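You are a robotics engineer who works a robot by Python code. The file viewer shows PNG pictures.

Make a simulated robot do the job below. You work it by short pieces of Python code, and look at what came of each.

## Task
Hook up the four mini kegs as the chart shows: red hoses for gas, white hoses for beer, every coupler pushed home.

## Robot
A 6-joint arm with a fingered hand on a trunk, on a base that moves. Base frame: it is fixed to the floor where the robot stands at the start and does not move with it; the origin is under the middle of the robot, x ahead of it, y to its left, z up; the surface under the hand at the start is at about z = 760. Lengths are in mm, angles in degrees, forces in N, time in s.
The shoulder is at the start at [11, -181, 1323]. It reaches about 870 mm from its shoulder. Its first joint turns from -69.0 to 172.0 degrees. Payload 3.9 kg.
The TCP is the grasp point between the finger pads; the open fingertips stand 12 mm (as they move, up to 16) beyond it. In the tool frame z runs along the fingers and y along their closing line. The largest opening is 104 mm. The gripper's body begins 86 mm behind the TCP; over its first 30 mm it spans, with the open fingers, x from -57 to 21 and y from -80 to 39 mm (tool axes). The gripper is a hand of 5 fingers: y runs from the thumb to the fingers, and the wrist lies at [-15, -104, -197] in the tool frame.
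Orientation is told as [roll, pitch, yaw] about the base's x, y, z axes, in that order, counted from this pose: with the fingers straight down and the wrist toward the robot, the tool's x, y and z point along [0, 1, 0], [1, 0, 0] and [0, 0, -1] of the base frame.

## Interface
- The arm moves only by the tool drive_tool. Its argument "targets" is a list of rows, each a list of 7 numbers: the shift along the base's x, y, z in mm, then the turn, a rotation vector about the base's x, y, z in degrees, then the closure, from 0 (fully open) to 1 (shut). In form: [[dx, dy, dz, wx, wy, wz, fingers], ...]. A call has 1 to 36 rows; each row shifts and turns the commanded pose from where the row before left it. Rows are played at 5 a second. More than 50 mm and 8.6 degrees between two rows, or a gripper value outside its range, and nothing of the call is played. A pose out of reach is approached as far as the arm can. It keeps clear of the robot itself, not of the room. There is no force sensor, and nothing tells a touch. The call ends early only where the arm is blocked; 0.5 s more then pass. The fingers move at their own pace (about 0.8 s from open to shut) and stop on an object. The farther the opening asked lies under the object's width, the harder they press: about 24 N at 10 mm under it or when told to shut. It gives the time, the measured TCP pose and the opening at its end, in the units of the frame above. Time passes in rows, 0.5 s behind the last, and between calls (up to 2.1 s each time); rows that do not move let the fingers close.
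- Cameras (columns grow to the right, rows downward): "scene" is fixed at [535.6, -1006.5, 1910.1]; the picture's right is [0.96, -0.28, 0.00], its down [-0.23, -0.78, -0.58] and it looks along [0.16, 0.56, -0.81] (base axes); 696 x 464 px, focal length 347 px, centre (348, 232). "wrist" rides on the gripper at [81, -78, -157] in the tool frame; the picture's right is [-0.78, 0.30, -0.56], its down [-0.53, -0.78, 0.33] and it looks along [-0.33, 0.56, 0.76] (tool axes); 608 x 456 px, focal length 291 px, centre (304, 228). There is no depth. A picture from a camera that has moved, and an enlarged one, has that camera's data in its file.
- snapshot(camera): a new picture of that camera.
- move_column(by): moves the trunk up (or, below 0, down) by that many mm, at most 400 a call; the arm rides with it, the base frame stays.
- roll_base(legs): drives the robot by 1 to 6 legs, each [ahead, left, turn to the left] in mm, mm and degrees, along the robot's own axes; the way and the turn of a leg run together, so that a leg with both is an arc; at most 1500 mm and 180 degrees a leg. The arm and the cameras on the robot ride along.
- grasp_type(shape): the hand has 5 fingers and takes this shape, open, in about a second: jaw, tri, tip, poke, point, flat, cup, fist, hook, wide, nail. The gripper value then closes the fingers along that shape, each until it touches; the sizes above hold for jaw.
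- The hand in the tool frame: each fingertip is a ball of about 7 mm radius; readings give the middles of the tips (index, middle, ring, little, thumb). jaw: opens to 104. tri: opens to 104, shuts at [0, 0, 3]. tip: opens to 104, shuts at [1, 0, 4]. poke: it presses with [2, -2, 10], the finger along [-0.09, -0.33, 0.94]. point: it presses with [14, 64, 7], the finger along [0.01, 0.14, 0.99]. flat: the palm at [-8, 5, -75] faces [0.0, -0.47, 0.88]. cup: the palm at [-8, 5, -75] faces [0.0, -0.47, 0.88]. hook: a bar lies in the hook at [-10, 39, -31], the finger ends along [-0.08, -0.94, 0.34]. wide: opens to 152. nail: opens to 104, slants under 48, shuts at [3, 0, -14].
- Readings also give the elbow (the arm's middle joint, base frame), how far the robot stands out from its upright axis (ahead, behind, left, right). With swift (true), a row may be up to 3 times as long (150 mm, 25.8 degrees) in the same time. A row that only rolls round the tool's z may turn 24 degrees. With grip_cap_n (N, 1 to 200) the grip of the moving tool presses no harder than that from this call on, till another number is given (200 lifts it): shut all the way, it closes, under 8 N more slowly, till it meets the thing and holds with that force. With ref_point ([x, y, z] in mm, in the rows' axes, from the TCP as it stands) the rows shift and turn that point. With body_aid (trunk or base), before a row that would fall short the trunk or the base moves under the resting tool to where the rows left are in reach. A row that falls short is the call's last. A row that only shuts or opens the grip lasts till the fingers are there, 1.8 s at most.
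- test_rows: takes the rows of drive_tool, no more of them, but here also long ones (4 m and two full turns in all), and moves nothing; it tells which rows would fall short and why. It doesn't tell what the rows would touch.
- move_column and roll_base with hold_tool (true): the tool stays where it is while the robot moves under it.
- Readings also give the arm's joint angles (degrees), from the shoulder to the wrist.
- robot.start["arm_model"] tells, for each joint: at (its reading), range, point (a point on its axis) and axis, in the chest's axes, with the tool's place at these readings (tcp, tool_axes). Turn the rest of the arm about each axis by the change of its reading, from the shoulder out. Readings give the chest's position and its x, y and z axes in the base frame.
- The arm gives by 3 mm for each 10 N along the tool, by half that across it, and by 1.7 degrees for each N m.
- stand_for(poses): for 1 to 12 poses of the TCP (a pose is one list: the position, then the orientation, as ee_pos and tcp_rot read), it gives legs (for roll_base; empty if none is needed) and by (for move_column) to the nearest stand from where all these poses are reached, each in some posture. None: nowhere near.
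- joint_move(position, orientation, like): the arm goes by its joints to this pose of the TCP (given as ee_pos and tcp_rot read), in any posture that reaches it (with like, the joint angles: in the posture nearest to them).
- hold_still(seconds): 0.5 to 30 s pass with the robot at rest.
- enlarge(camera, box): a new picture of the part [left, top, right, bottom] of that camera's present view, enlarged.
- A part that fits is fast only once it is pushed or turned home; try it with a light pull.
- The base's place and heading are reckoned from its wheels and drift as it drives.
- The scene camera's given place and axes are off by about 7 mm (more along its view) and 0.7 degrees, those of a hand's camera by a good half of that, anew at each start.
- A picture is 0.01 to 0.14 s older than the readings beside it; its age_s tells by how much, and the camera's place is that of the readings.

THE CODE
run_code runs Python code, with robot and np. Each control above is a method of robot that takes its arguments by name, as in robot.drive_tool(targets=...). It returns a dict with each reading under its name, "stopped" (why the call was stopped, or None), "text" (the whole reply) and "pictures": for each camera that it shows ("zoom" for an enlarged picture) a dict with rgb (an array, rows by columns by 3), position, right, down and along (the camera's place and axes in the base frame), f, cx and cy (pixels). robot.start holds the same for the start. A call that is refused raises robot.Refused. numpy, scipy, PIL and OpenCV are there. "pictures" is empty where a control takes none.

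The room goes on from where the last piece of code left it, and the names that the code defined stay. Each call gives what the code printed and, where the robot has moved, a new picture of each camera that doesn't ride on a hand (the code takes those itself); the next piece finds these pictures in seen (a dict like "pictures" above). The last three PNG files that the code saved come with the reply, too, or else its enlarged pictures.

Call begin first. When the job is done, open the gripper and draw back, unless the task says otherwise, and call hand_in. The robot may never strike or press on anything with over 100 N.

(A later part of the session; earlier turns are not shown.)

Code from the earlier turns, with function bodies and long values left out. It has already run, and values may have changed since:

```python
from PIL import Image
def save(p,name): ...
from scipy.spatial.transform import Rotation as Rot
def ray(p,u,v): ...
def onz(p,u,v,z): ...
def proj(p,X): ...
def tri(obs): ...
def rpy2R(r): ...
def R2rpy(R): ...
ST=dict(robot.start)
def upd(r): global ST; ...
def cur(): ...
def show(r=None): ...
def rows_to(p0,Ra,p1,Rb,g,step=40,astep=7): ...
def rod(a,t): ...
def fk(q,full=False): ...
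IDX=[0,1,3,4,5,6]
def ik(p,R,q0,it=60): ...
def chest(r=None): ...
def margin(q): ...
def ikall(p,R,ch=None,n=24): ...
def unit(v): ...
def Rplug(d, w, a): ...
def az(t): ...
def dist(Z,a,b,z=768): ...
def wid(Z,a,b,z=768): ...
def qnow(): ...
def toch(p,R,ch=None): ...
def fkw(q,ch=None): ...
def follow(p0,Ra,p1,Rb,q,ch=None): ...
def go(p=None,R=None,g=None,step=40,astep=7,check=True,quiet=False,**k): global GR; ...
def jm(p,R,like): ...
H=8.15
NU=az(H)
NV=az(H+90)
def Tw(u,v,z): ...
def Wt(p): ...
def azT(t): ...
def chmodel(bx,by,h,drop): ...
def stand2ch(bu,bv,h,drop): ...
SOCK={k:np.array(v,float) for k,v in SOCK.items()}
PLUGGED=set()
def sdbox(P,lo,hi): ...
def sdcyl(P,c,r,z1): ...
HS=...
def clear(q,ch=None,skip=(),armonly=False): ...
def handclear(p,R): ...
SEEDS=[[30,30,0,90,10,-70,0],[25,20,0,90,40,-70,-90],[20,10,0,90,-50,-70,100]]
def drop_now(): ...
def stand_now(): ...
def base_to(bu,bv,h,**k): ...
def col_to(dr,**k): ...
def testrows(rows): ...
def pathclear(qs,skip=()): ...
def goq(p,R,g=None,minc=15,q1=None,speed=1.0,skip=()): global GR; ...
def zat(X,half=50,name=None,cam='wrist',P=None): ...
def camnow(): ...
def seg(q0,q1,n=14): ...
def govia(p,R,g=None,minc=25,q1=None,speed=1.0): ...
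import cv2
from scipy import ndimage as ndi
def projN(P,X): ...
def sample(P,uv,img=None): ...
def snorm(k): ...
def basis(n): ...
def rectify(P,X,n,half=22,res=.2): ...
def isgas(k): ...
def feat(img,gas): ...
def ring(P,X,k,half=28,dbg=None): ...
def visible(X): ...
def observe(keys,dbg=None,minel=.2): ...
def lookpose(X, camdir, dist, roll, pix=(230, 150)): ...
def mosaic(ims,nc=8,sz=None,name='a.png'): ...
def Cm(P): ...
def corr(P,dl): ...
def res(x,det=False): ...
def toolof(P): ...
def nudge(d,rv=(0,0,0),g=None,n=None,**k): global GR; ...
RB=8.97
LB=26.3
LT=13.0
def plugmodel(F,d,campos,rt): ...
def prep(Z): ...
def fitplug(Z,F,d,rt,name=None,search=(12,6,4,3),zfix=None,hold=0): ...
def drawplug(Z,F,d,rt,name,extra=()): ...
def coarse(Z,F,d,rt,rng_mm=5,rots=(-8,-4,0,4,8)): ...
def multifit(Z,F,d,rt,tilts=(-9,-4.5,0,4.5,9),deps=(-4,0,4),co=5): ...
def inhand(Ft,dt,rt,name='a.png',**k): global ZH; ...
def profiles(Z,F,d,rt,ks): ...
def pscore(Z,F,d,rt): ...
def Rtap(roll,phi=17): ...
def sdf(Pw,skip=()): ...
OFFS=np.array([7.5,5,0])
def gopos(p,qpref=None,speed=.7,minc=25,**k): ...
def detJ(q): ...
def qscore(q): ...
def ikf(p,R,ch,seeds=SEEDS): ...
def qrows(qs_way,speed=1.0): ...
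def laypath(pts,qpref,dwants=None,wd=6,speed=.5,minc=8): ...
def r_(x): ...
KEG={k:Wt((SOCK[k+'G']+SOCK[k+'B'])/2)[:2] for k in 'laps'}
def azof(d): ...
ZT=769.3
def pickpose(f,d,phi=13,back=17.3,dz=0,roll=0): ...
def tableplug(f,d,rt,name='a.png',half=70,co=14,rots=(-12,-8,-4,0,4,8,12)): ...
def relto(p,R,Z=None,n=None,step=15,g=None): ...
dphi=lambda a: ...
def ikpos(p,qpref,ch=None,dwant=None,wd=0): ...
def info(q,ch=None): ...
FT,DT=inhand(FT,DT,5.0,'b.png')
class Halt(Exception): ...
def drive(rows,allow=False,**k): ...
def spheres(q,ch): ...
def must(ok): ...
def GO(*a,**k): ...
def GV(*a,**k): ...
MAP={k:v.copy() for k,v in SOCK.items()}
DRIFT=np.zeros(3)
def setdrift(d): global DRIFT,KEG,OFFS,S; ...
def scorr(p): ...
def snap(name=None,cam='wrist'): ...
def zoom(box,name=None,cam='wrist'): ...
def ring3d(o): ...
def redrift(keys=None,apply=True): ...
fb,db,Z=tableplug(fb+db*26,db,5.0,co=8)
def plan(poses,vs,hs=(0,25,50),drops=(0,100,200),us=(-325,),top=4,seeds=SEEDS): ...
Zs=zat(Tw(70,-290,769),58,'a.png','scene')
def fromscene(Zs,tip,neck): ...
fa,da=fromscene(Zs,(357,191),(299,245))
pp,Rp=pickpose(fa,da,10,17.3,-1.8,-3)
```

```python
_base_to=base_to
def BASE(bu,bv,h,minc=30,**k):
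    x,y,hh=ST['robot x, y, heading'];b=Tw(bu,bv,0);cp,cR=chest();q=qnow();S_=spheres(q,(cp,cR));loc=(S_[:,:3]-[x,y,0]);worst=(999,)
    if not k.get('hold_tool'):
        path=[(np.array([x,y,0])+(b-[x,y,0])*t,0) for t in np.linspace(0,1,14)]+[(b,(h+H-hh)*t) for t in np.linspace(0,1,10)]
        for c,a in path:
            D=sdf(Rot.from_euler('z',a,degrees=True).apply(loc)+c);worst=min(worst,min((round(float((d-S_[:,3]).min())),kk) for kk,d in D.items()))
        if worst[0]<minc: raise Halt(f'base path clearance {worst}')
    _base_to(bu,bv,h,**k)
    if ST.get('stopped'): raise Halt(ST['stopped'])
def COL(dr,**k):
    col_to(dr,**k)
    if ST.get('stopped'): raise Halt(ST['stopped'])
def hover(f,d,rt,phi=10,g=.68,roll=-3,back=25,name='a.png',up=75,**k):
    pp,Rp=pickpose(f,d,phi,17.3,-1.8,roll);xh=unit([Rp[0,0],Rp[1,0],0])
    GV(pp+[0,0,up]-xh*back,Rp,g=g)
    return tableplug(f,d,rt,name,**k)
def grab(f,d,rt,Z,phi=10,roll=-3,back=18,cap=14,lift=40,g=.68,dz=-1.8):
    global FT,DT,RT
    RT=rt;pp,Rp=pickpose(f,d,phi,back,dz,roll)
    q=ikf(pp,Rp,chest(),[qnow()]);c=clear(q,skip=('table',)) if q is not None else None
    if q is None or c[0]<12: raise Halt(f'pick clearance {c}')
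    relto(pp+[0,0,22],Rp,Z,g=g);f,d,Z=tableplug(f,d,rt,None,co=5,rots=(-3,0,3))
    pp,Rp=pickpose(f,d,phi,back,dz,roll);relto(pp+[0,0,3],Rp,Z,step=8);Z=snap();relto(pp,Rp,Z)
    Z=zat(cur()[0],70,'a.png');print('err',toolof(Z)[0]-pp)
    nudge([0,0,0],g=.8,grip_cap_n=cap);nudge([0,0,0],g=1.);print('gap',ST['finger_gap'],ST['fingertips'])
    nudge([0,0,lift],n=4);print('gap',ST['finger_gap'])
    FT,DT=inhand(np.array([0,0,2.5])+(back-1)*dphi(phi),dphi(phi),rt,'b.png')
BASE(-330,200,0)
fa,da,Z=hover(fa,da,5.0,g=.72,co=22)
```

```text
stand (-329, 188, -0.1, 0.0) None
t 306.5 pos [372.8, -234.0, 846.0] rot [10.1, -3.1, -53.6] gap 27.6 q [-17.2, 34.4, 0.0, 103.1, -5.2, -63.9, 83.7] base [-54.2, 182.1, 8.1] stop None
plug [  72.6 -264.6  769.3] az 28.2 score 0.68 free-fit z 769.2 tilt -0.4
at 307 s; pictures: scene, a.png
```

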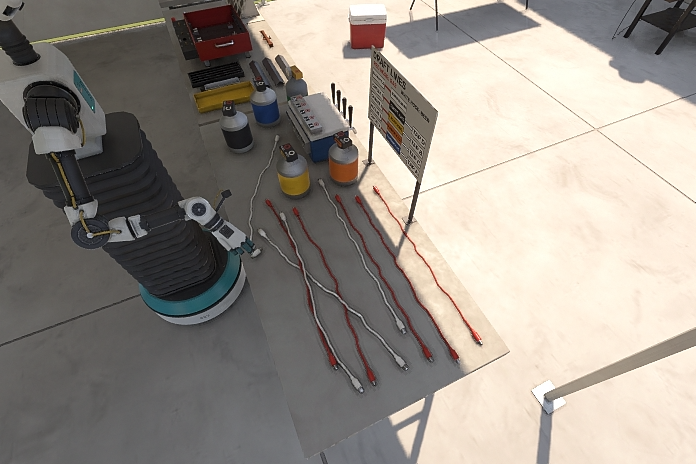

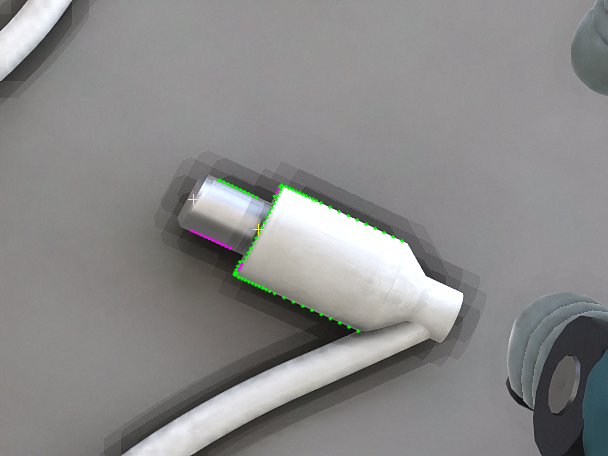

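```python
def grab(f,d,rt,Z,phi=10,roll=-3,back=18,cap=14,lift=40,g=.68,dz=-1.8,side=0):
    global FT,DT,RT
    RT=rt;pp,Rp=pickpose(f,d,phi,back,dz,roll);sh=unit([Rp[0,1],Rp[1,1],0])*side
    q=ikf(pp,Rp,chest(),[qnow()]);c=clear(q,skip=('table',)) if q is not None else None
    if q is None or c[0]<12: raise Halt(f'pick clearance {c}')
    relto(pp+sh+[0,0,22],Rp,Z,g=g)
    if phi<90: f,d,Z=tableplug(f,d,rt,None,co=5,rots=(-3,0,3))
    else: Z=snap()
    pp,Rp=pickpose(f,d,phi,back,dz,roll);pp=pp+sh;relto(pp+[0,0,3],Rp,Z,step=8);Z=snap();relto(pp,Rp,Z)
    Z=zat(cur()[0],70,'a.png');print('err',toolof(Z)[0]-pp)
    nudge(-sh,g=.8,grip_cap_n=cap,n=2);nudge([0,0,0],g=1.);print('gap',ST['finger_gap'],ST['fingertips'])
    nudge([0,0,lift],n=4);print('gap',ST['finger_gap'])
    FT,DT=inhand(np.array([0,0,2.5])+(back-1)*dphi(phi),dphi(phi),rt,'b.png')
grab(fa,da,5.0,Z,back=15.5,g=.72,side=3.5,lift=25)
```

```text
plug [  74.1 -264.7  769.4] az 28.4 score 0.65 free-fit z 769.7 tilt -0.3
err [0.6 0.4 7.1]
gap 10.6 [[9.5, 4.1, 3.9], [-9.2, 7.9, 3.9], [-24.8, -6.9, -55.8], [-35.9, -8.3, -62.1], [-2.9, -21.4, 2.1]]
gap 0.1
inhand F [11.1 -3.2  8. ] phi 16.4 yaw 10.2 score 0.34 axis@pinch [ 1.  -5.1  5. ] back 10.7 | alt [(0.33, 1.3, 13.4), (0.32, 0.9, 0.5), (0.32, -0.5, 4.9)]
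at 313 s; pictures: scene, a.png, b.png
```

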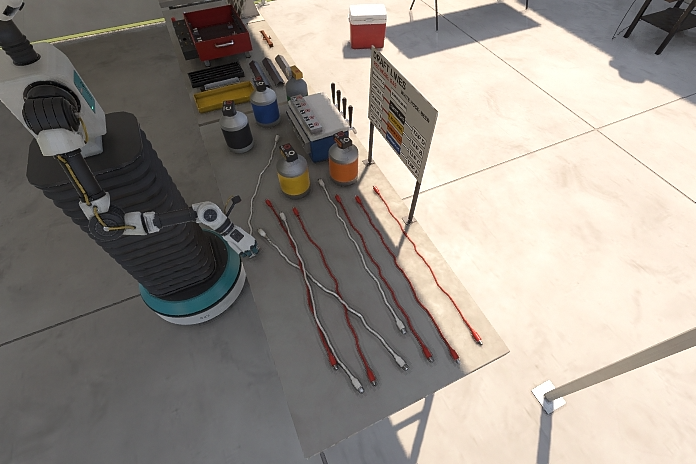

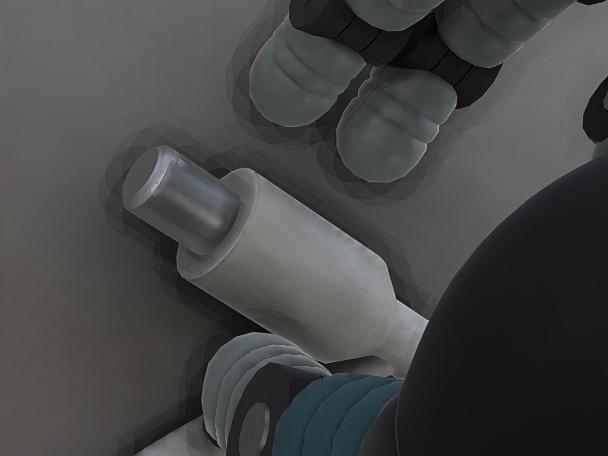

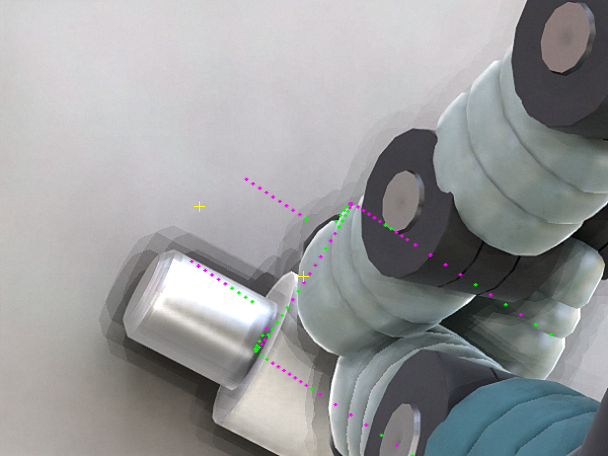

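```python
nudge([0,0,30],n=2);nudge([0,0,0],g=.68)
fa,da,Z=hover(fa,da,5.0,g=.68,co=15,rots=range(-20,21,5))
```

```text
t 317.0 pos [373.9, -235.8, 847.5] rot [10.0, -3.0, -53.6] gap 34.2 q [-17.3, 34.8, 0.0, 103.3, -5.0, -64.0, 83.5] base [-54.2, 182.1, 8.1] stop None
plug [  67.9 -264.6  769.3] az 26.5 score 0.46 free-fit z 773.7 tilt -3.3
at 317 s; pictures: scene, a.png
```

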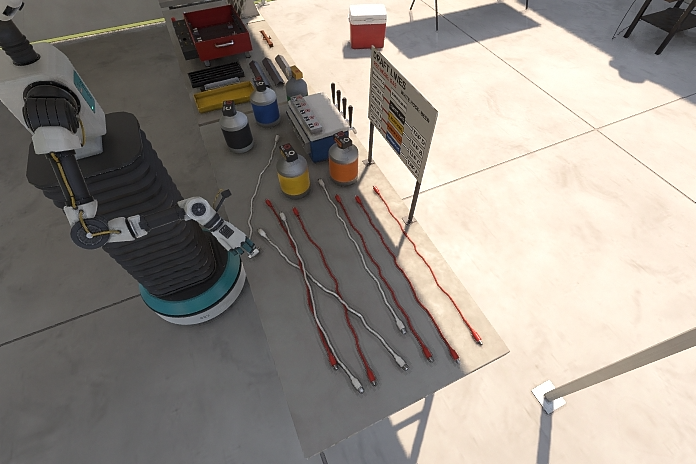

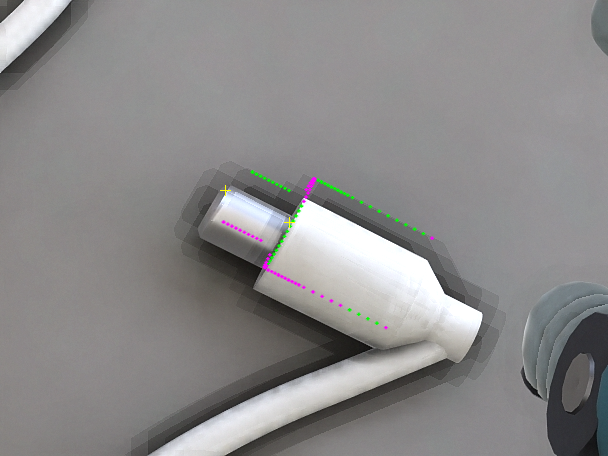

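```python
def silh(Z,F,d):
    v=unit(F-Z['position']);e=unit(np.cross(d,v));pr=[(0,RB),(-LB,RB),(-32.6,5.1),(-40.5,4.9)]
    return projN(Z,np.array([F+d*s_+e*r_ for s_,r_ in pr]+[F+d*s_-e*r_ for s_,r_ in pr[::-1]]))
def region(Z,F,d,rt,co,rots):
    img=np.asarray(Z['rgb'],np.float32)
    Fe=feat(img,True) if rt<4.5 else np.log(img.min(-1)+10)
    k=Z['f']/((F-Z['position'])@Z['along']);m=int(co*k);best=None;pad=m+int(60*k)
    Fp=cv2.copyMakeBorder(Fe,pad,pad,pad,pad,cv2.BORDER_REPLICATE)
    for ro in rots:
        dd=Rot.from_euler('z',ro,degrees=True).apply(d);Fx=F-d*15+dd*15;poly=silh(Z,Fx,dd);lo=np.floor(poly.min(0)-5*k).astype(int);hi=np.ceil(poly.max(0)+5*k).astype(int)
        M=np.zeros((hi-lo)[::-1],np.uint8);cv2.fillPoly(M,[np.round(poly-lo).astype(np.int32)],1)
        di=ndi.distance_transform_edt(M);do=ndi.distance_transform_edt(1-M)
        T=np.zeros(M.shape,np.float32);a=(di>0)&(di<3*k);b_=(do>0)&(do<3*k);T[a]=1/a.sum();T[b_]=-1/b_.sum()
        x0,y0=lo+pad-m;sub=Fp[max(y0,0):hi[1]+pad+m,max(x0,0):hi[0]+pad+m];C=cv2.matchTemplate(sub,T,cv2.TM_CCORR);iy,ix=np.unravel_index(C.argmax(),C.shape)
        if best is None or C.max()>best[0]:
            uv=proj(Z,Fx)+[ix-m,iy-m];best=(C.max(),onz(Z,*uv,ZT),dd)
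    return best
def tableplug(f,d,rt,name='a.png',half=70,co=14,rots=range(-15,16,5)):
    d=unit([d[0],d[1],0]);f=np.array([f[0],f[1],ZT]);Z=zat(f-d*10,half)
    c,F,dd=region(Z,f,d,rt,co,rots);c,F,dd=region(Z,F,dd,rt,2,(-4,-2,0,2,4))
    F,dd,q=fitplug(Z,F,dd,rt,search=(5,3,2.5),zfix=ZT);drawplug(Z,F,dd,rt,name)
    F3,d3,q3=fitplug(Z,F,dd,rt,search=(4,3))
    print('plug',Wt(F),'az',azof(dd),'contrast',round(float(c),2),'score',round(q,2),'free-fit z',round(F3[2],1),'tilt',round(np.degrees(np.arcsin(d3[2])),1))
    if q<.45: raise Halt('poor plug fit')
    return F,unit([dd[0],dd[1],0]),Z
def grab(f,d,rt,Z,phi=10,roll=-3,back=18,cap=14,lift=40,g=.68,dz=-1.8,side=0,meas=True):
    global FT,DT,RT
    RT=rt;pp,Rp=pickpose(f,d,phi,back,dz,roll);sh=unit([Rp[0,1],Rp[1,1],0])*side
    q=ikf(pp,Rp,chest(),[qnow()]);c=clear(q,skip=('table',)) if q is not None else None
    if q is None or c[0]<15: raise Halt(f'pick clearance {c}')
    relto(pp+sh+[0,0,22],Rp,Z,g=g)
    if phi<90: f,d,Z=tableplug(f,d,rt,None,co=4,rots=(0,))
    else: Z=snap()
    pp,Rp=pickpose(f,d,phi,back,dz,roll);pp=pp+sh;relto(pp+[0,0,3],Rp,Z,step=8);Z=zat(cur()[0],70,'a.png');e=toolof(Z)[0]-pp
    if e[2]>5.5: print('err',e);nudge([0,0,10]);raise Halt('descent held up')
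    relto(pp,Rp,Z);Z=zat(cur()[0],70,'a.png');print('err',toolof(Z)[0]-pp)
    nudge(-sh,g=.8,grip_cap_n=cap,n=2);nudge([0,0,0],g=1.);print('gap',ST['finger_gap'],ST['fingertips'][:2],ST['fingertips'][4])
    nudge([0,0,lift],n=4);print('gap',ST['finger_gap'])
    if ST['finger_gap']<6: raise Halt('missed')
    FT,DT=np.array([0,0,2.5])+(back-1)*dphi(phi),dphi(phi)
    if meas: FT,DT=inhand(FT,DT,rt,'b.png')
upd(robot.grasp_type(shape='tip'));nudge([0,0,0],g=.72)
fa,da,Z=tableplug(fa,da,5.0,'c.png')
grab(fa,da,5.0,Z,back=6.5,g=.72,side=3.5,lift=10,dz=-1,meas=False)
```

```text
plug [  66.2 -260.4  769.4] az 26.3 contrast 0.69 score 0.64 free-fit z 770.1 tilt -0.3
plug [  67.8 -261.3  769.3] az 26.1 contrast 0.42 score 0.53 free-fit z 769.3 tilt -0.7
err [-0.3 -0.   0.6]
gap 19.2 [[0.3, 13.2, 3.2], [-8.0, -3.2, -57.6]] [-0.2, -13.5, 2.0]
gap 18.6
at 326 s; pictures: scene, c.png, a.png
```

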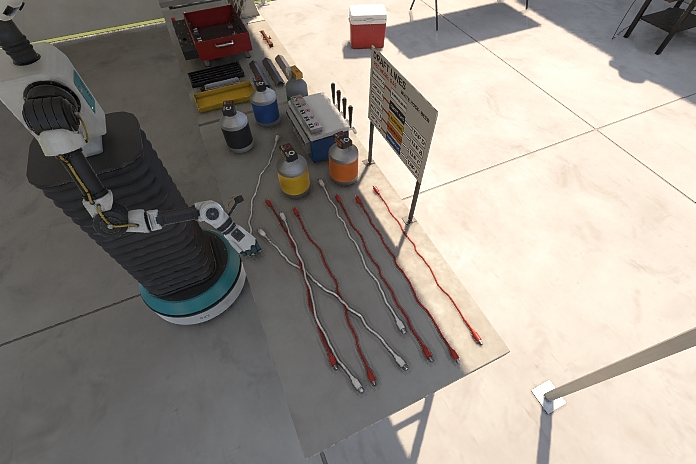

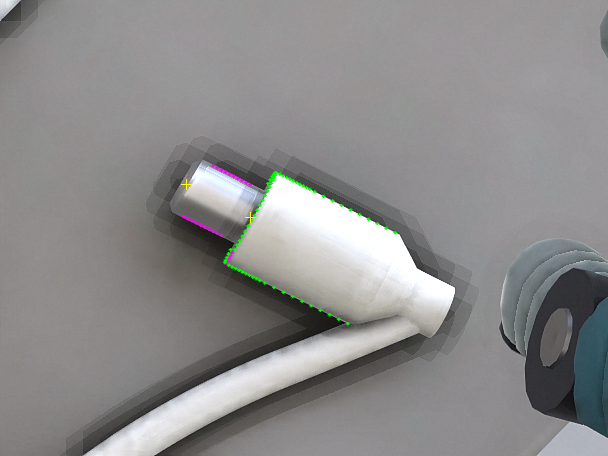

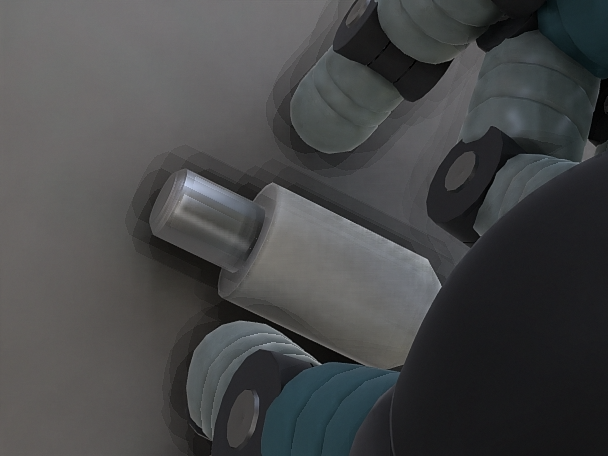

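```python
p,R=cur();R2=Rot.from_euler('z',-30,degrees=True).as_matrix()@R;p2=p-NV*175+NU*25
q=ikf(p2,R2,chest(),[qnow()]);print(q,qscore(q))
GO(p2,R2,step=15);nudge([0,0,-9],n=2);nudge([0,0,0],g=.68);nudge([0,0,60],n=3)
zoom([170,100,400,340],'a.png','scene')
```

```text
[ 19.   30.    0.   44.2 -13.6 -54.4  96.5] 19.206910229140874
t 329.4 pos [444.7, -380.6, 782.6] rot [9.9, -2.9, -85.5] gap 18.8 q [16.9, 30.3, 0.0, 48.0, -12.8, -56.0, 96.5] base [-54.2, 182.1, 8.1] stop None
at 333 s; pictures: scene, a.png
```

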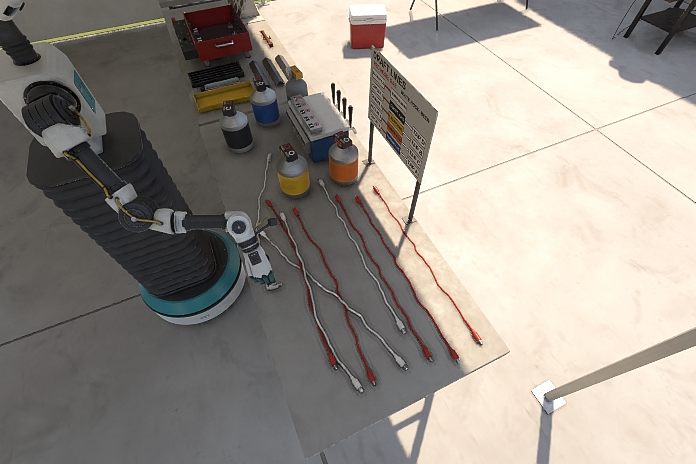

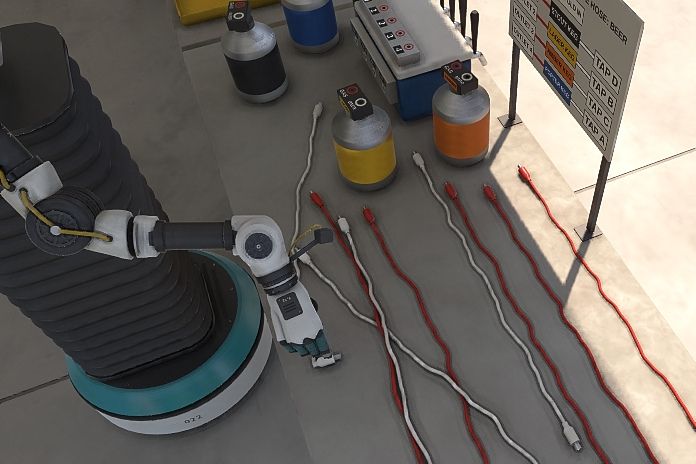

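```python
GO(cur()[0]+[0,0,100]);upd(robot.grasp_type(shape='tri'));nudge([0,0,0],g=.68)
must(gopos(Tw(200,-200,1150),[40,35,0,85,10,-70,50]))
Zs=zat(Tw(265,235,769),58,'a.png','scene')
FTn,DTn=np.array([16.5,-.5,5.3]),dphi(10)
for roll in (30,45,60):
    R=Rtap(roll,10);p=SOCK['A']-R@FTn
    print('roll',roll,handclear(p,R));plan([(p,R),(p-NU*60+[0,0,60],R)],range(100,700,100),hs=(25,45,65),seeds=SEEDS[::2],top=3)
```

```text
t 333.8 pos [443.2, -378.6, 933.6] rot [9.9, -2.9, -85.6] gap 34.6 q [9.3, 43.3, 0.0, 81.1, 2.7, -82.7, 92.5] base [-54.2, 182.1, 8.1] stop None
t 340.0 pos [524.4, -127.8, 1150.4] rot [16.4, -26.8, -22.9] gap 32.1 q [13.5, 37.9, 0.0, 121.6, 9.7, -71.9, 49.1] base [-54.2, 182.1, 8.1] stop None
  T [ 200.3 -200.9 1150.4] plugdir [47.  87.7  9.9]
roll 30 [(10, 'box', 9), (40, 'man', 7), (78, 'kegp', 8)]
   (17.3, 25, (36, 'kegs', 9), (-325, 500, 45, 0), [[18, 43, 59, 31, -80, 121], [-7, 61, 92, 50, -84, 143]])
   (12.7, 14, (29, 'kegs', 9), (-325, 400, 45, 0), [[29, 32, 54, 18, -84, 123], [13, 39, 87, 28, -99, 137]])
   (12.1, 12, (46, 'kegs', 12), (-325, 200, 65, 0), [[27, 36, 53, 21, -85, 140], [12, 42, 85, 31, -101, 155]])
roll 45 [(9, 'box', 5), (40, 'man', 7), (74, 'table', 9)]
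   (25.5, 25, (53, 'kegs', 12), (-325, 400, 45, 0), [[23, 39, 59, 39, -77, 122], [3, 51, 91, 50, -82, 143]])
   (20.2, 20, (54, 'kegs', 12), (-325, 300, 45, 0), [[34, 27, 51, 25, -77, 124], [19, 32, 85, 31, -93, 139]])
   (13.7, 14, (74, 'kegs', 12), (-325, 100, 65, 0), [[38, 31, 40, 25, -72, 138], [21, 34, 78, 30, -90, 154]])
roll 60 [(9, 'box', 5), (20, 'man', 12), (62, 'table', 9)]
   (29.2, 29, (80, 'man', 17), (-325, 400, 45, 0), [[19, 44, 56, 60, -68, 115], [-7, 60, 90, 71, -61, 139]])
   (27.5, 28, (79, 'man', 17), (-325, 300, 45, 0), [[29, 33, 53, 46, -70, 120], [10, 40, 87, 51, -77, 140]])
   (17.0, 17, (77, 'man', 17), (-325, 200, 45, 100), [[37, 27, 68, 36, -84, 134], [28, 30, 94, 40, -96, 148]])
at 340 s; pictures: scene, a.png
```

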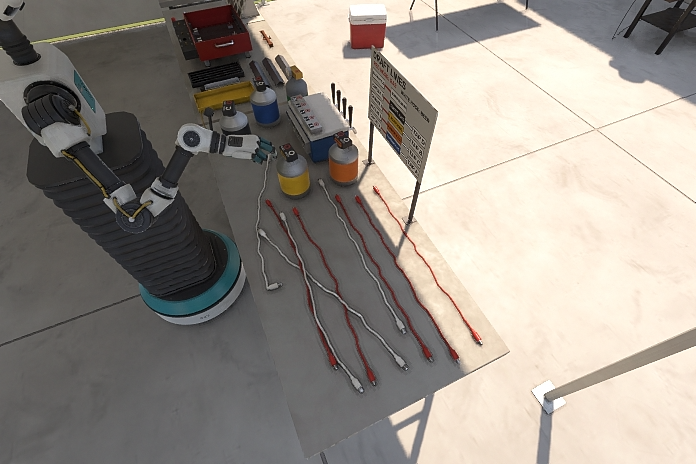

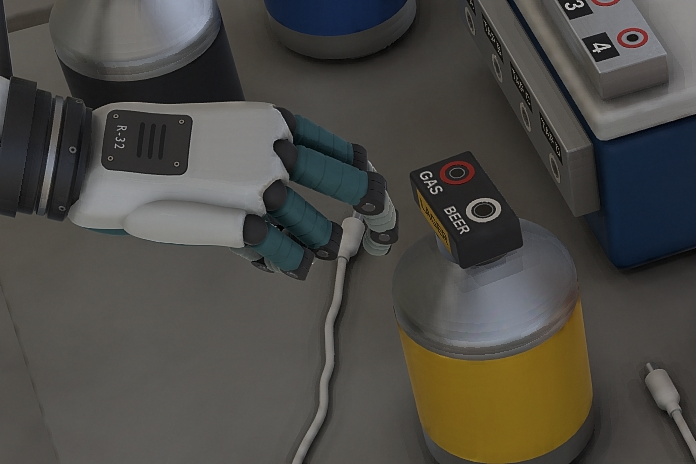

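```python
fb,db=fromscene(Zs,(359,210),(344,258))
pp,Rp=pickpose(fb,db,10,18,-1.8,-3);print(handclear(pp,Rp))
R=Rtap(48,10);p=SOCK['A']-R@FTn
o=plan([(pp,Rp),(pp+[0,0,70],Rp),(p,R),(p-NU*60+[0,0,60],R)],range(200,600,50),hs=(25,35,45),drops=(0,80),seeds=SEEDS[::2])
o2=plan([(pp,Rp),(pp+[0,0,70],Rp)],range(200,700,100),hs=(0,25,45),drops=(0,100),seeds=SEEDS[::2])
```

```text
scene plug [274.5 240.8 769.3] 60.7 56
[(-5, 'kegs', 12), (31, 'table', 8), (111, 'kegl', 6)]
   (12.7, 25, (29, 'kegs', 15), (-325, 400, 45, 0), [[-24, 36, 88, -9, -52, 102], [-33, 51, 103, -1, -61, 110], [22, 40, 59, 43, -75, 121], [0, 53, 91, 55, -78, 143]])
   (8.7, 27, (23, 'kegs', 15), (-325, 350, 45, 0), [[-17, 29, 88, -13, -57, 96], [-22, 39, 103, -5, -68, 98], [27, 34, 57, 36, -76, 123], [9, 43, 89, 45, -85, 141]])
   (8.2, 8, (33, 'kegs', 16), (-325, 450, 45, 0), [[-31, 43, 87, -7, -46, 109], [-49, 65, 102, 0, -51, 130], [17, 45, 59, 50, -73, 119], [-11, 64, 92, 66, -67, 143]])
   (5.3, 23, (18, 'kegs', 15), (-325, 300, 45, 0), [[-10, 22, 86, -18, -61, 92], [-13, 28, 101, -11, -73, 90], [33, 28, 52, 29, -76, 124], [17, 33, 86, 35, -90, 140]])
   (12.7, 32, (29, 'kegs', 15), (-325, 400, 45, 0), [[-24, 36, 88, -9, -52, 102], [-33, 51, 103, -1, -61, 110]])
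   (6.0, 18, (19, 'kegs', 15), (-325, 300, 45, 100), [[-14, 33, 108, -8, -77, 92], [-16, 46, 120, 2, -87, 98]])
   (5.3, 29, (18, 'kegs', 15), (-325, 300, 45, 0), [[-10, 22, 86, -18, -61, 92], [-13, 28, 101, -11, -73, 90]])
   (3.3, 10, (15, 'kegs', 15), (-325, 200, 45, 0), [[3, 10, 78, -29, -63, 88], [2, 12, 92, -25, -75, 82]])
at 340 s; pictures: none, as the robot has not moved
```

```python
Zk=zoom([205,90,290,165],None,'scene');im=np.ascontiguousarray(np.clip(np.asarray(Zk['rgb'])*1.5,0,255).astype(np.uint8))
th=np.linspace(0,2*np.pi,60)
for k in 'sp':
    c=Tw(*KEG[k],0)
    for r_,z_,col in [(66,762,(0,255,0)),(66,900,(255,0,0)),(20,950,(0,255,255))]:
        uv=projN(Zk,c+np.c_[r_*np.cos(th),r_*np.sin(th),np.full(60,z_)]);cv2.polylines(im,[np.round(uv).astype(np.int32)],True,col,1)
Image.fromarray(im).save('a.png')
Zk=zoom([150,105,290,225],None,'scene');im=np.ascontiguousarray(np.clip(np.asarray(Zk['rgb'])*1.3,0,255).astype(np.uint8))
for s_ in spheres(qnow(),chest()):
    uv=proj(Zk,s_[:3]);r_=s_[3]*Zk['f']/((s_[:3]-Zk['position'])@Zk['along']);cv2.circle(im,(int(uv[0]),int(uv[1])),int(r_),(0,255,0),1)
Image.fromarray(im).save('b.png')
```

```text
at 340 s; pictures: a.png, b.png
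```

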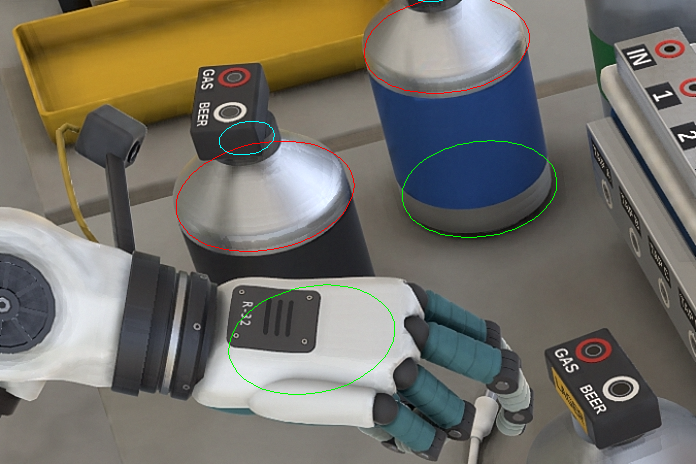

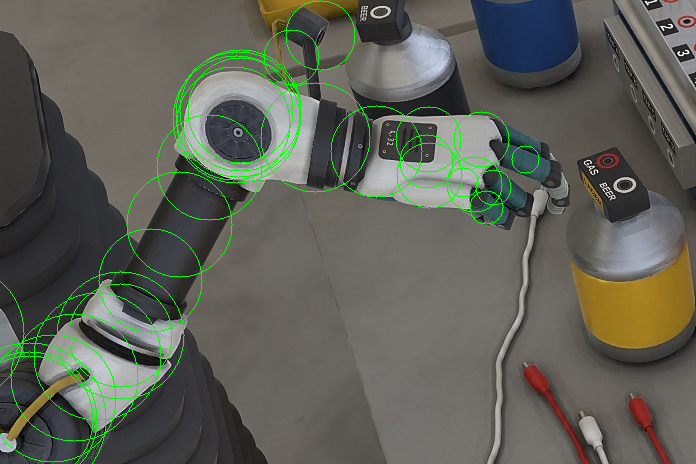

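```python
HS[12]=[85,-86,-168,22];HS[13]=[50,-88,-175,14]
def sdkeg(P,c):
    r=np.linalg.norm(P[:,:2]-c,axis=1);z=P[:,2]
    a=np.maximum(np.maximum(r-66,(r-66)*.68+(z-906)*.73),z-950)
    return np.minimum(a,sdbox(P,[c[0]-24,c[1]-44,944],[c[0]+24,c[1]+44,986]))
def sdf(Pw,skip=()):
    P=Wt(Pw);D={};Q=P-OFFS
    D['table']=sdbox(Q,[0,-975,0],[705,610,760]);D['left']=sdbox(Q,[-20,650,0],[705,1700,810])
    for k,c in KEG.items(): D['keg'+k]=sdkeg(P,c)
    D['box']=np.minimum(sdbox(Q,[432,115,760],[630,400,925]),sdbox(Q,[414,120,815],[440,395,880]))
    D['man']=sdbox(Q,[450,120,900],[502,397,946]);D['taps']=sdbox(Q,[630,140,800],[680,380,985])
    D['bottle']=np.minimum(np.minimum(sdcyl(Q,np.array([514,520]),62,975),sdbox(Q,[495,445,900],[535,545,1018])),sdbox(Q,[465,500,990],[495,545,1045]))
    D['sign']=sdbox(Q,[650,-330,760],[690,90,1330])
    for k in PLUGGED:
        s=Wt(SOCK[k])
        D['pl'+k]=sdbox(P,s+[-45,-9,-9],s+[0,9,9]) if k in 'ABCD' else sdcyl(P,s[:2],9,s[2]+45)
    for k in skip: D.pop(k,None)
    return D
print(handclear(pp,Rp))
BASE(-330,400,45)
fb,db,Z=hover(fb,db,5.0,co=25,half=80)
redrift(apply=False)
```

```text
[(3, 'kegs', 12), (31, 'table', 8), (111, 'kegl', 6)]
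stand (-330, 407, 44.5, 0.0) None
t 347.4 pos [518.6, 283.1, 844.6] rot [10.1, -2.8, -21.1] gap 32.1 q [-39.4, 56.7, 0.0, 105.2, 0.1, -58.9, 117.1] base [-86.5, 398.6, 52.6] stop None
plug [270.2 237.5 769.3] az 58.7 contrast 0.68 score 0.68 free-fit z 769.1 tilt -0.4
   A [  0.9 -15.3   0. ] size-based [  1.1 -15.2  -0.2] 1.0
   B [  0.5 -15.2   0. ] size-based [ -0.3 -15.3   0.6] 1.0
   C [ -0.1 -15.6   0. ] size-based [ -1.5 -15.4   1. ] 1.0
   D [ -0.8 -16.2   0. ] size-based [ -2.7 -15.3   1.4] 1.0
at 347 s; pictures: scene, a.png
```

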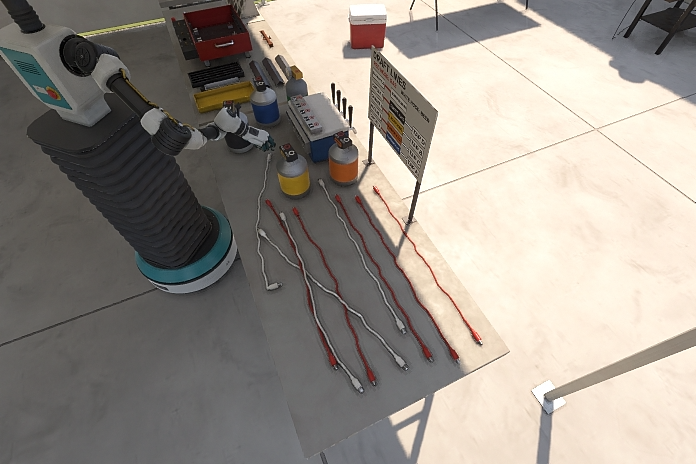

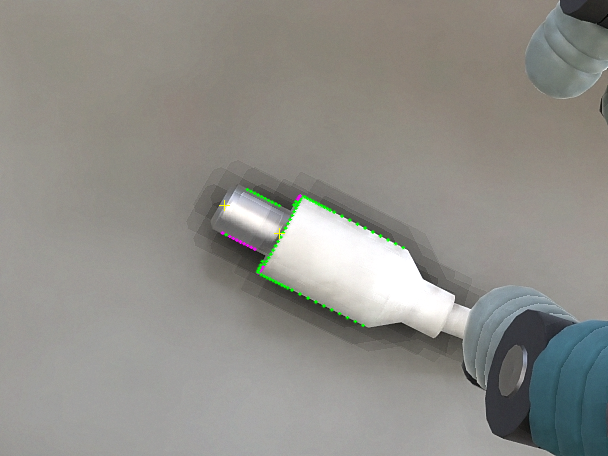

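```python
def sdkeg(P,c):
    k=min(KEG,key=lambda k:np.linalg.norm(KEG[k]-c));e=unit((Wt(SOCK[k+'G'])-Wt(SOCK[k+'B']))[:2])
    r=np.linalg.norm(P[:,:2]-c,axis=1);z=P[:,2]
    a=np.maximum(np.maximum(r-66,(r-66)*.68+(z-906)*.73),z-950)
    L=np.c_[(P[:,:2]-c)@[e[1],-e[0]],(P[:,:2]-c)@e,z]
    return np.minimum(a,sdbox(L,[-22,-43,944],[22,43,986]))
setdrift([1,-15.3,0])
for phi in (10,13):
    pp,Rp=pickpose(fb,db,phi,18,-1.8,-3);q=ikf(pp,Rp,chest(),[qnow()]);print(handclear(pp,Rp),clear(q,skip=('table',)))
S_=spheres(q,chest());print(Wt(S_[12,:3]),KEG['s'])
```

```text
[(11, 'kegs', 12), (31, 'table', 8), (114, 'kegl', 6)] (11, 'kegs', 12)
[(11, 'kegs', 12), (31, 'table', 8), (111, 'kegl', 6)] (11, 'kegs', 12)
[202.3 310.  949.4] [167.8 377.5]
at 347 s; pictures: none, as the robot has not moved
```

```python
import inspect
MINC=10
def grab(f,d,rt,Z,phi=10,roll=-3,back=18,cap=14,lift=40,g=.68,dz=-1.8,side=0,meas=True,minc=15,liftv=None):
    global FT,DT,RT
    RT=rt;pp,Rp=pickpose(f,d,phi,back,dz,roll);sh=unit([Rp[0,1],Rp[1,1],0])*side
    q=ikf(pp,Rp,chest(),[qnow()]);c=clear(q,skip=('table',)) if q is not None else None
    if q is None or c[0]<minc: raise Halt(f'pick clearance {c}')
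    relto(pp+sh+[0,0,22],Rp,Z,g=g)
    if phi<90: f,d,Z=tableplug(f,d,rt,None,co=4,rots=(0,))
    else: Z=snap()
    pp,Rp=pickpose(f,d,phi,back,dz,roll);pp=pp+sh;relto(pp+[0,0,3],Rp,Z,step=8);Z=zat(cur()[0],70,'a.png');e=toolof(Z)[0]-pp
    if e[2]>5.5: print('err',e);nudge([0,0,10]);raise Halt('descent held up')
    relto(pp,Rp,Z);Z=zat(cur()[0],70,'a.png');print('err',toolof(Z)[0]-pp)
    nudge(-sh,g=.8,grip_cap_n=cap,n=2);nudge([0,0,0],g=1.);print('gap',ST['finger_gap'],ST['fingertips'][:2],ST['fingertips'][4])
    nudge([0,0,lift] if liftv is None else liftv,n=4);print('gap',ST['finger_gap'])
    if ST['finger_gap']<6: raise Halt('missed')
    FT,DT=np.array([0,0,2.5])+(back-1)*dphi(phi),dphi(phi)
    if meas: FT,DT=inhand(FT,DT,rt,'b.png')
grab(fb,db,5.0,Z,roll=-2,minc=10,liftv=np.array([0,0,50])+NU*15-NV*15)
```

```text
plug [270.7 237.2 769.3] az 58.7 contrast 0.57 score 0.65 free-fit z 769.4 tilt -0.3
err [0.8 1.7 1.5]
gap 19.1 [[8.9, 12.5, 3.2], [-9.7, 13.6, 1.6]] [-0.4, -13.1, 1.0]
gap 14.9
inhand F [17.3 -1.7  6.2] phi 7.7 yaw -4.8 score 0.52 axis@pinch [ 0.4 -0.3  3.9] back 17.1 | alt [(0.52, 5.7, 13.2), (0.51, 2.2, 0.7), (0.51, 5.6, 11.2)]
at 354 s; pictures: scene, a.png, b.png
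```

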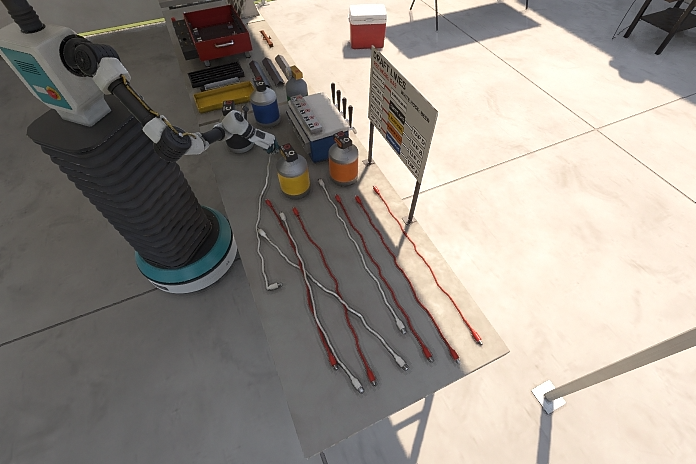

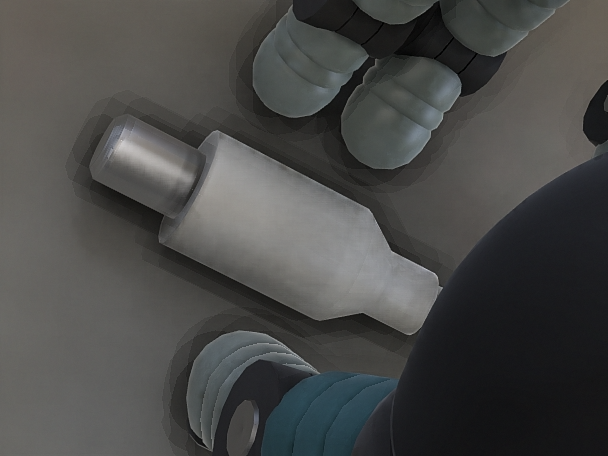

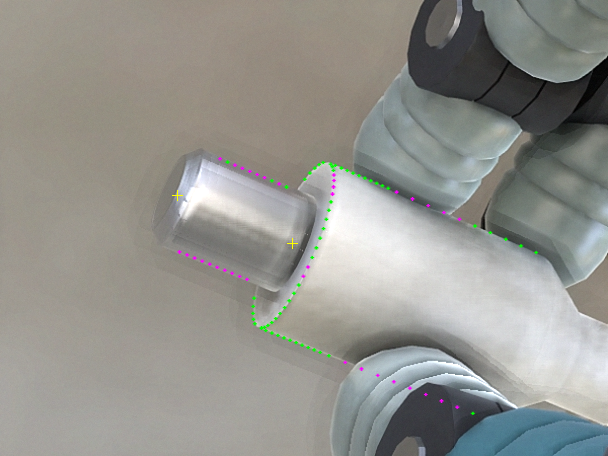

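```python
def inspose(X,n,Rn,gap):
    Rr=Rot.align_vectors([-n],[Rn@DT])[0].as_matrix()@Rn
    return X+n*(gap+LT)-Rr@FT,Rr
def measure(k,name='c.png'):
    dbg=[];Z=zat(SOCK[k],50);o=ring(Z,SOCK[k],k,dbg=dbg)
    if o is None: save(Z,name);raise Halt('no ring')
    X=ring3d(o);el=np.degrees(np.arcsin(unit(Z['position']-X)@snorm(k)))
    print('socket',k,X,'vs map',X-SOCK[k],'inl',round(o['inl'],2),'elev',round(el))
    if name:
        im=np.asarray(Z['rgb']).astype(np.uint8).copy();im[:225,:225]=dbg[0][:225,:225];Image.fromarray(im).save(name)
    return X,o
K='A';Rn=Rtap(48,10);n=snorm(K)
p,R=inspose(SOCK[K],n,Rn,70)
GV(p+[0,0,30],R,minc=15,speed=.6);GO(p,R)
FT,DT=inhand(FT,DT,RT,'b.png');X,o=measure(K);W=snap('a.png');print(ST['finger_gap'])
```

```text
t 357.2 pos [581.1, 299.8, 815.0] rot [12.1, 25.7, -72.0] gap 14.3 q [-9.3, 49.9, 0.0, 83.6, 35.0, -74.3, 130.0] base [-86.5, 398.6, 52.6] stop None
t 359.7 pos [566.5, 428.5, 875.2] rot [2.4, 47.7, -89.4] gap 14.2 q [2.1, 49.2, 0.0, 88.5, 54.2, -81.4, 142.0] base [-86.5, 398.6, 52.6] stop None
t 360.4 pos [566.5, 428.0, 842.7] rot [2.5, 47.8, -88.7] gap 13.7 q [3.3, 45.1, 0.0, 83.5, 50.8, -79.4, 137.6] base [-86.5, 398.6, 52.6] stop None
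inhand F [17.4 -1.9  6.8] phi 8.0 yaw -5.8 score 0.55 axis@pinch [ 0.4 -0.1  4.5] back 17.3 | alt [(0.55, 0.1, 0.1), (0.55, 0.1, 0.1), (0.52, -0.3, 0.7)]
socket A [664.  446.3 840.2] vs map [-0.1  0.3 -1.6] inl 0.99 elev 11
13.7
at 360 s; pictures: scene, b.png, c.png, a.png
```

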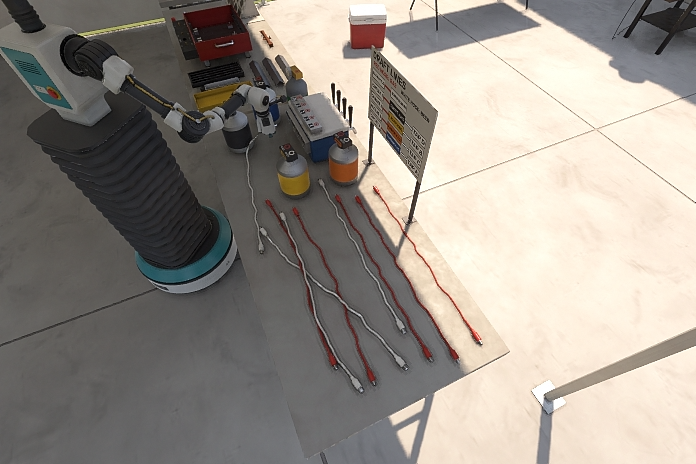

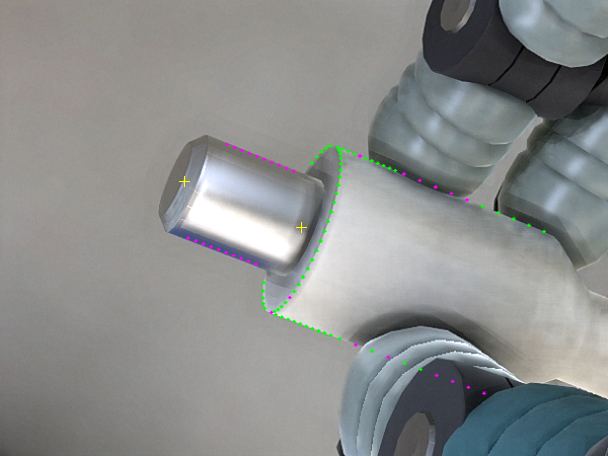

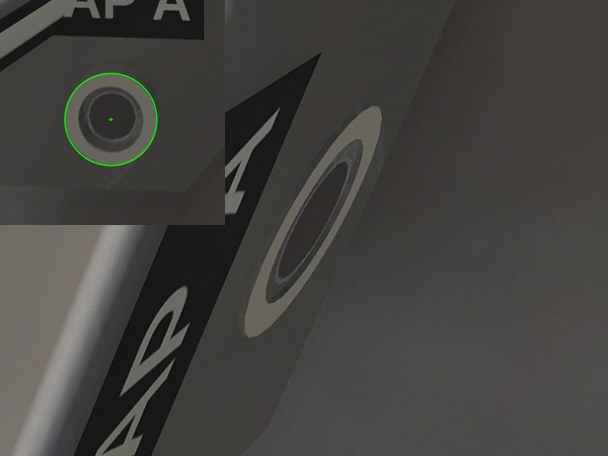

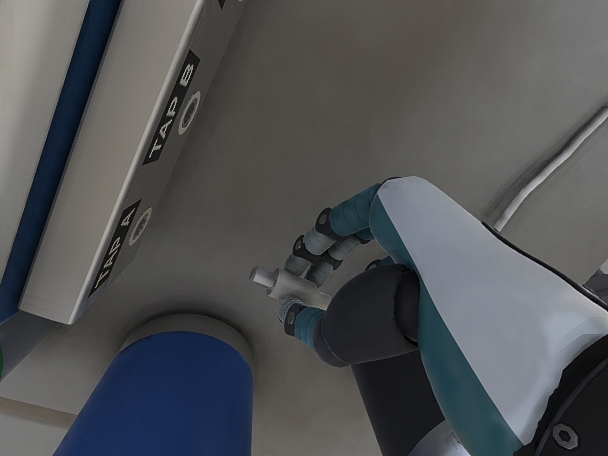

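```python
LT=13.7
XS=np.array([X[0],X[1],841.2])
p,R=inspose(XS,n,Rn,12);relto(p,R,step=15)
FT,DT=inhand(FT,DT,RT,None,tilts=(-3,0,3),deps=(-2,0,2),co=0)
p,R=inspose(XS,n,Rn,3);relto(p,R,ZH,step=5)
def look(name='a.png',X=None):
    p,R=cur();Z=zat(p+R@(FT+DT*8),50);p,R=toolof(Z);F=p+R@FT;d=R@DT;T=F+d*LT;X=XS if X is None else X
    drawplug(Z,F,d,RT,name,[X]);e=T-X;print('tip gap',round(float(e@n),1),'lateral',e-n*(e@n),'angle',round(float(np.degrees(np.arccos(-d@n))),1),'fgap',ST['finger_gap'],ST['fingertips'][0]);return Z
Z=look();zat(XS,58,'b.png','scene')
```

```text
inhand F [17.2 -1.9  7.7] phi 9.5 yaw -6.7 score 0.54 axis@pinch [0.3 0.1 4.9] back 17.3 | alt [(0.54, 0.1, 0.1), (0.54, -0.2, 0.1), (0.53, 0.1, 0.3)]
tip gap 2.1 lateral [ 0.  -0.1 -0.1] angle 0.3 fgap 13.9 [9.1, 11.8, 3.7]
at 363 s; pictures: scene, a.png, b.png
```

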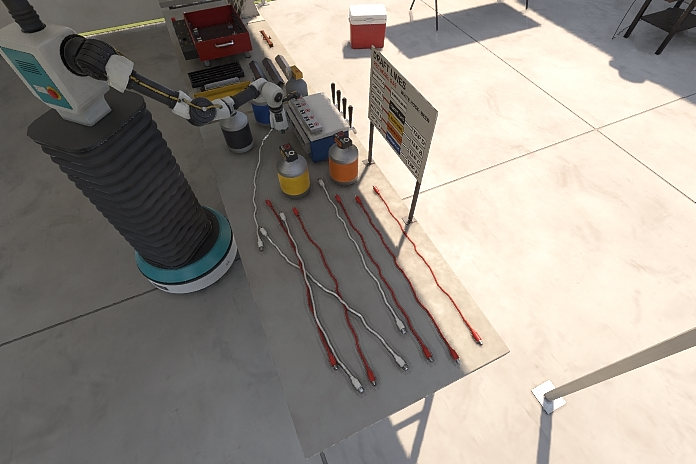

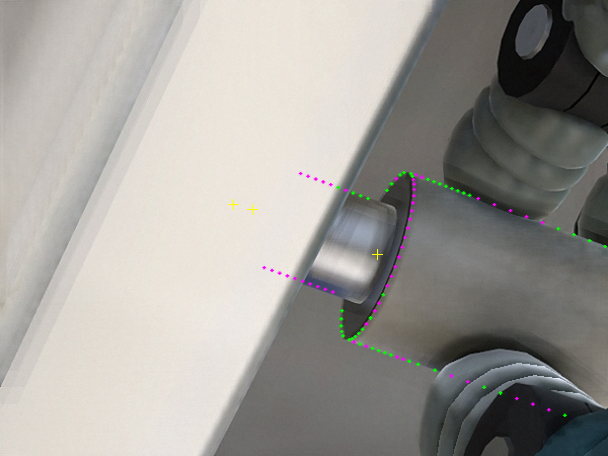

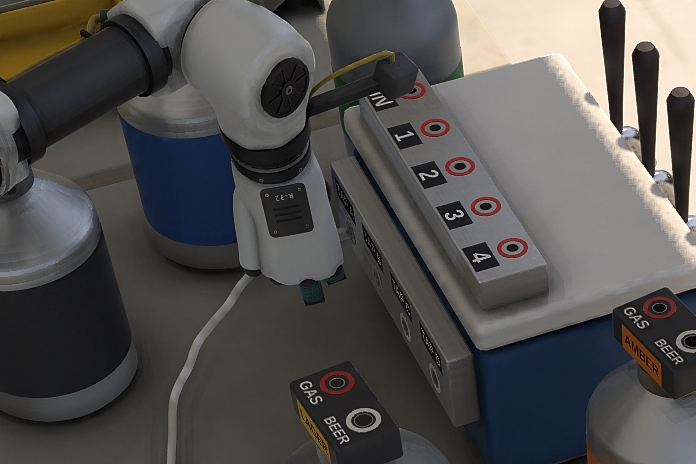

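```python
def tipstate():
    p,R=toolof(snap());e=p+R@(FT+DT*LT)-XS;return float(e@n),e-n*(e@n)
def push(steps,**k):
    for s_ in steps:
        g0,_=tipstate();nudge(-n*s_,n=2,**k);g1,lat=tipstate();print(f'  cmd {s_:.1f} moved {g0-g1:.1f} gap {g1:.1f} lat',lat,'fgap',ST['finger_gap'],ST['fingertips'][0],ST['fingertips'][4])
push([3,3])
Z=look();zat(XS,58,'b.png','scene')
```

```text
cmd 3.0 moved 1.2 gap 0.8 lat [ 0.2 -1.1  0.2] fgap 13.9 [9.1, 11.8, 3.7] [1.6, -14.3, 3.0]
  cmd 3.0 moved 2.1 gap -1.4 lat [ 0.2 -1.7  2.6] fgap 13.3 [9.1, 11.8, 3.7] [0.0, -14.0, 3.0]
tip gap -1.4 lateral [ 0.2 -1.7  2.6] angle 0.3 fgap 13.3 [9.1, 11.8, 3.7]
at 366 s; pictures: scene, a.png, b.png
```

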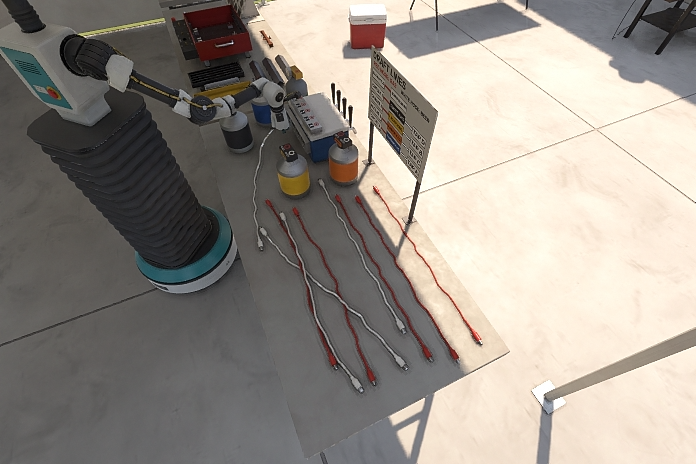

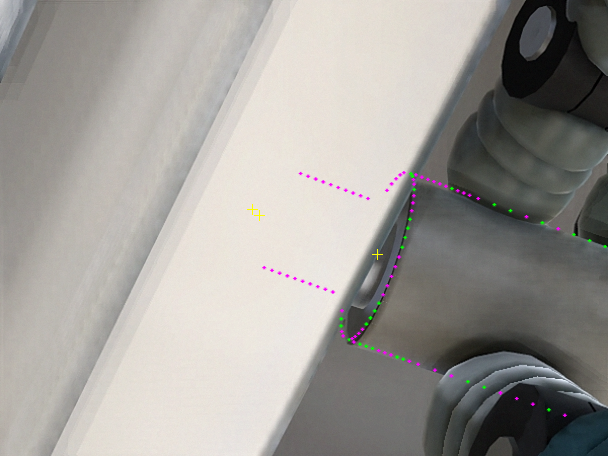

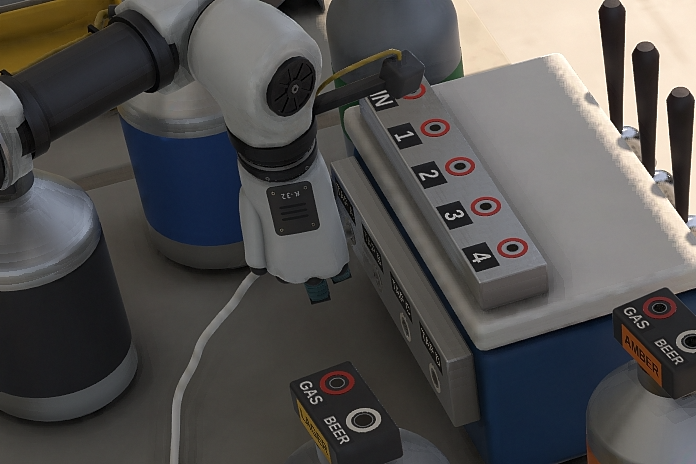

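```python
ims=[]
for i in range(3):
    push([3]);Z=zoom([215,215,335,305]);ims.append(Z['rgb']);print(ST['ee_pos'],ST['joint angles'])
mosaic(ims,3,(405,304));zat(XS,58,'b.png','scene')
```

```text
cmd 3.0 moved 1.5 gap -2.9 lat [ 0.3 -2.4  0.8] fgap 14.6 [8.1, 11.9, 2.6] [-1.0, -13.8, 1.8]
[637.3, 437.1, 844.0] [24.7, 39.4, 0.0, 56.4, 43.0, -80.3, 124.0]
  cmd 3.0 moved 3.0 gap -5.9 lat [ 0.1 -1.   0.6] fgap 14.6 [8.1, 11.9, 2.6] [0.0, -14.0, 2.3]
[639.4, 439.0, 844.0] [25.7, 39.2, 0.0, 55.2, 42.7, -80.3, 123.4]
  cmd 3.0 moved 2.1 gap -8.0 lat [ 0.3 -2.1  0.8] fgap 14.6 [8.1, 11.9, 2.6] [-1.5, -14.2, 1.8]
[641.5, 437.9, 845.2] [26.9, 38.9, 0.0, 53.3, 42.2, -80.0, 122.4]
at 368 s; pictures: scene, a.png, b.png
```

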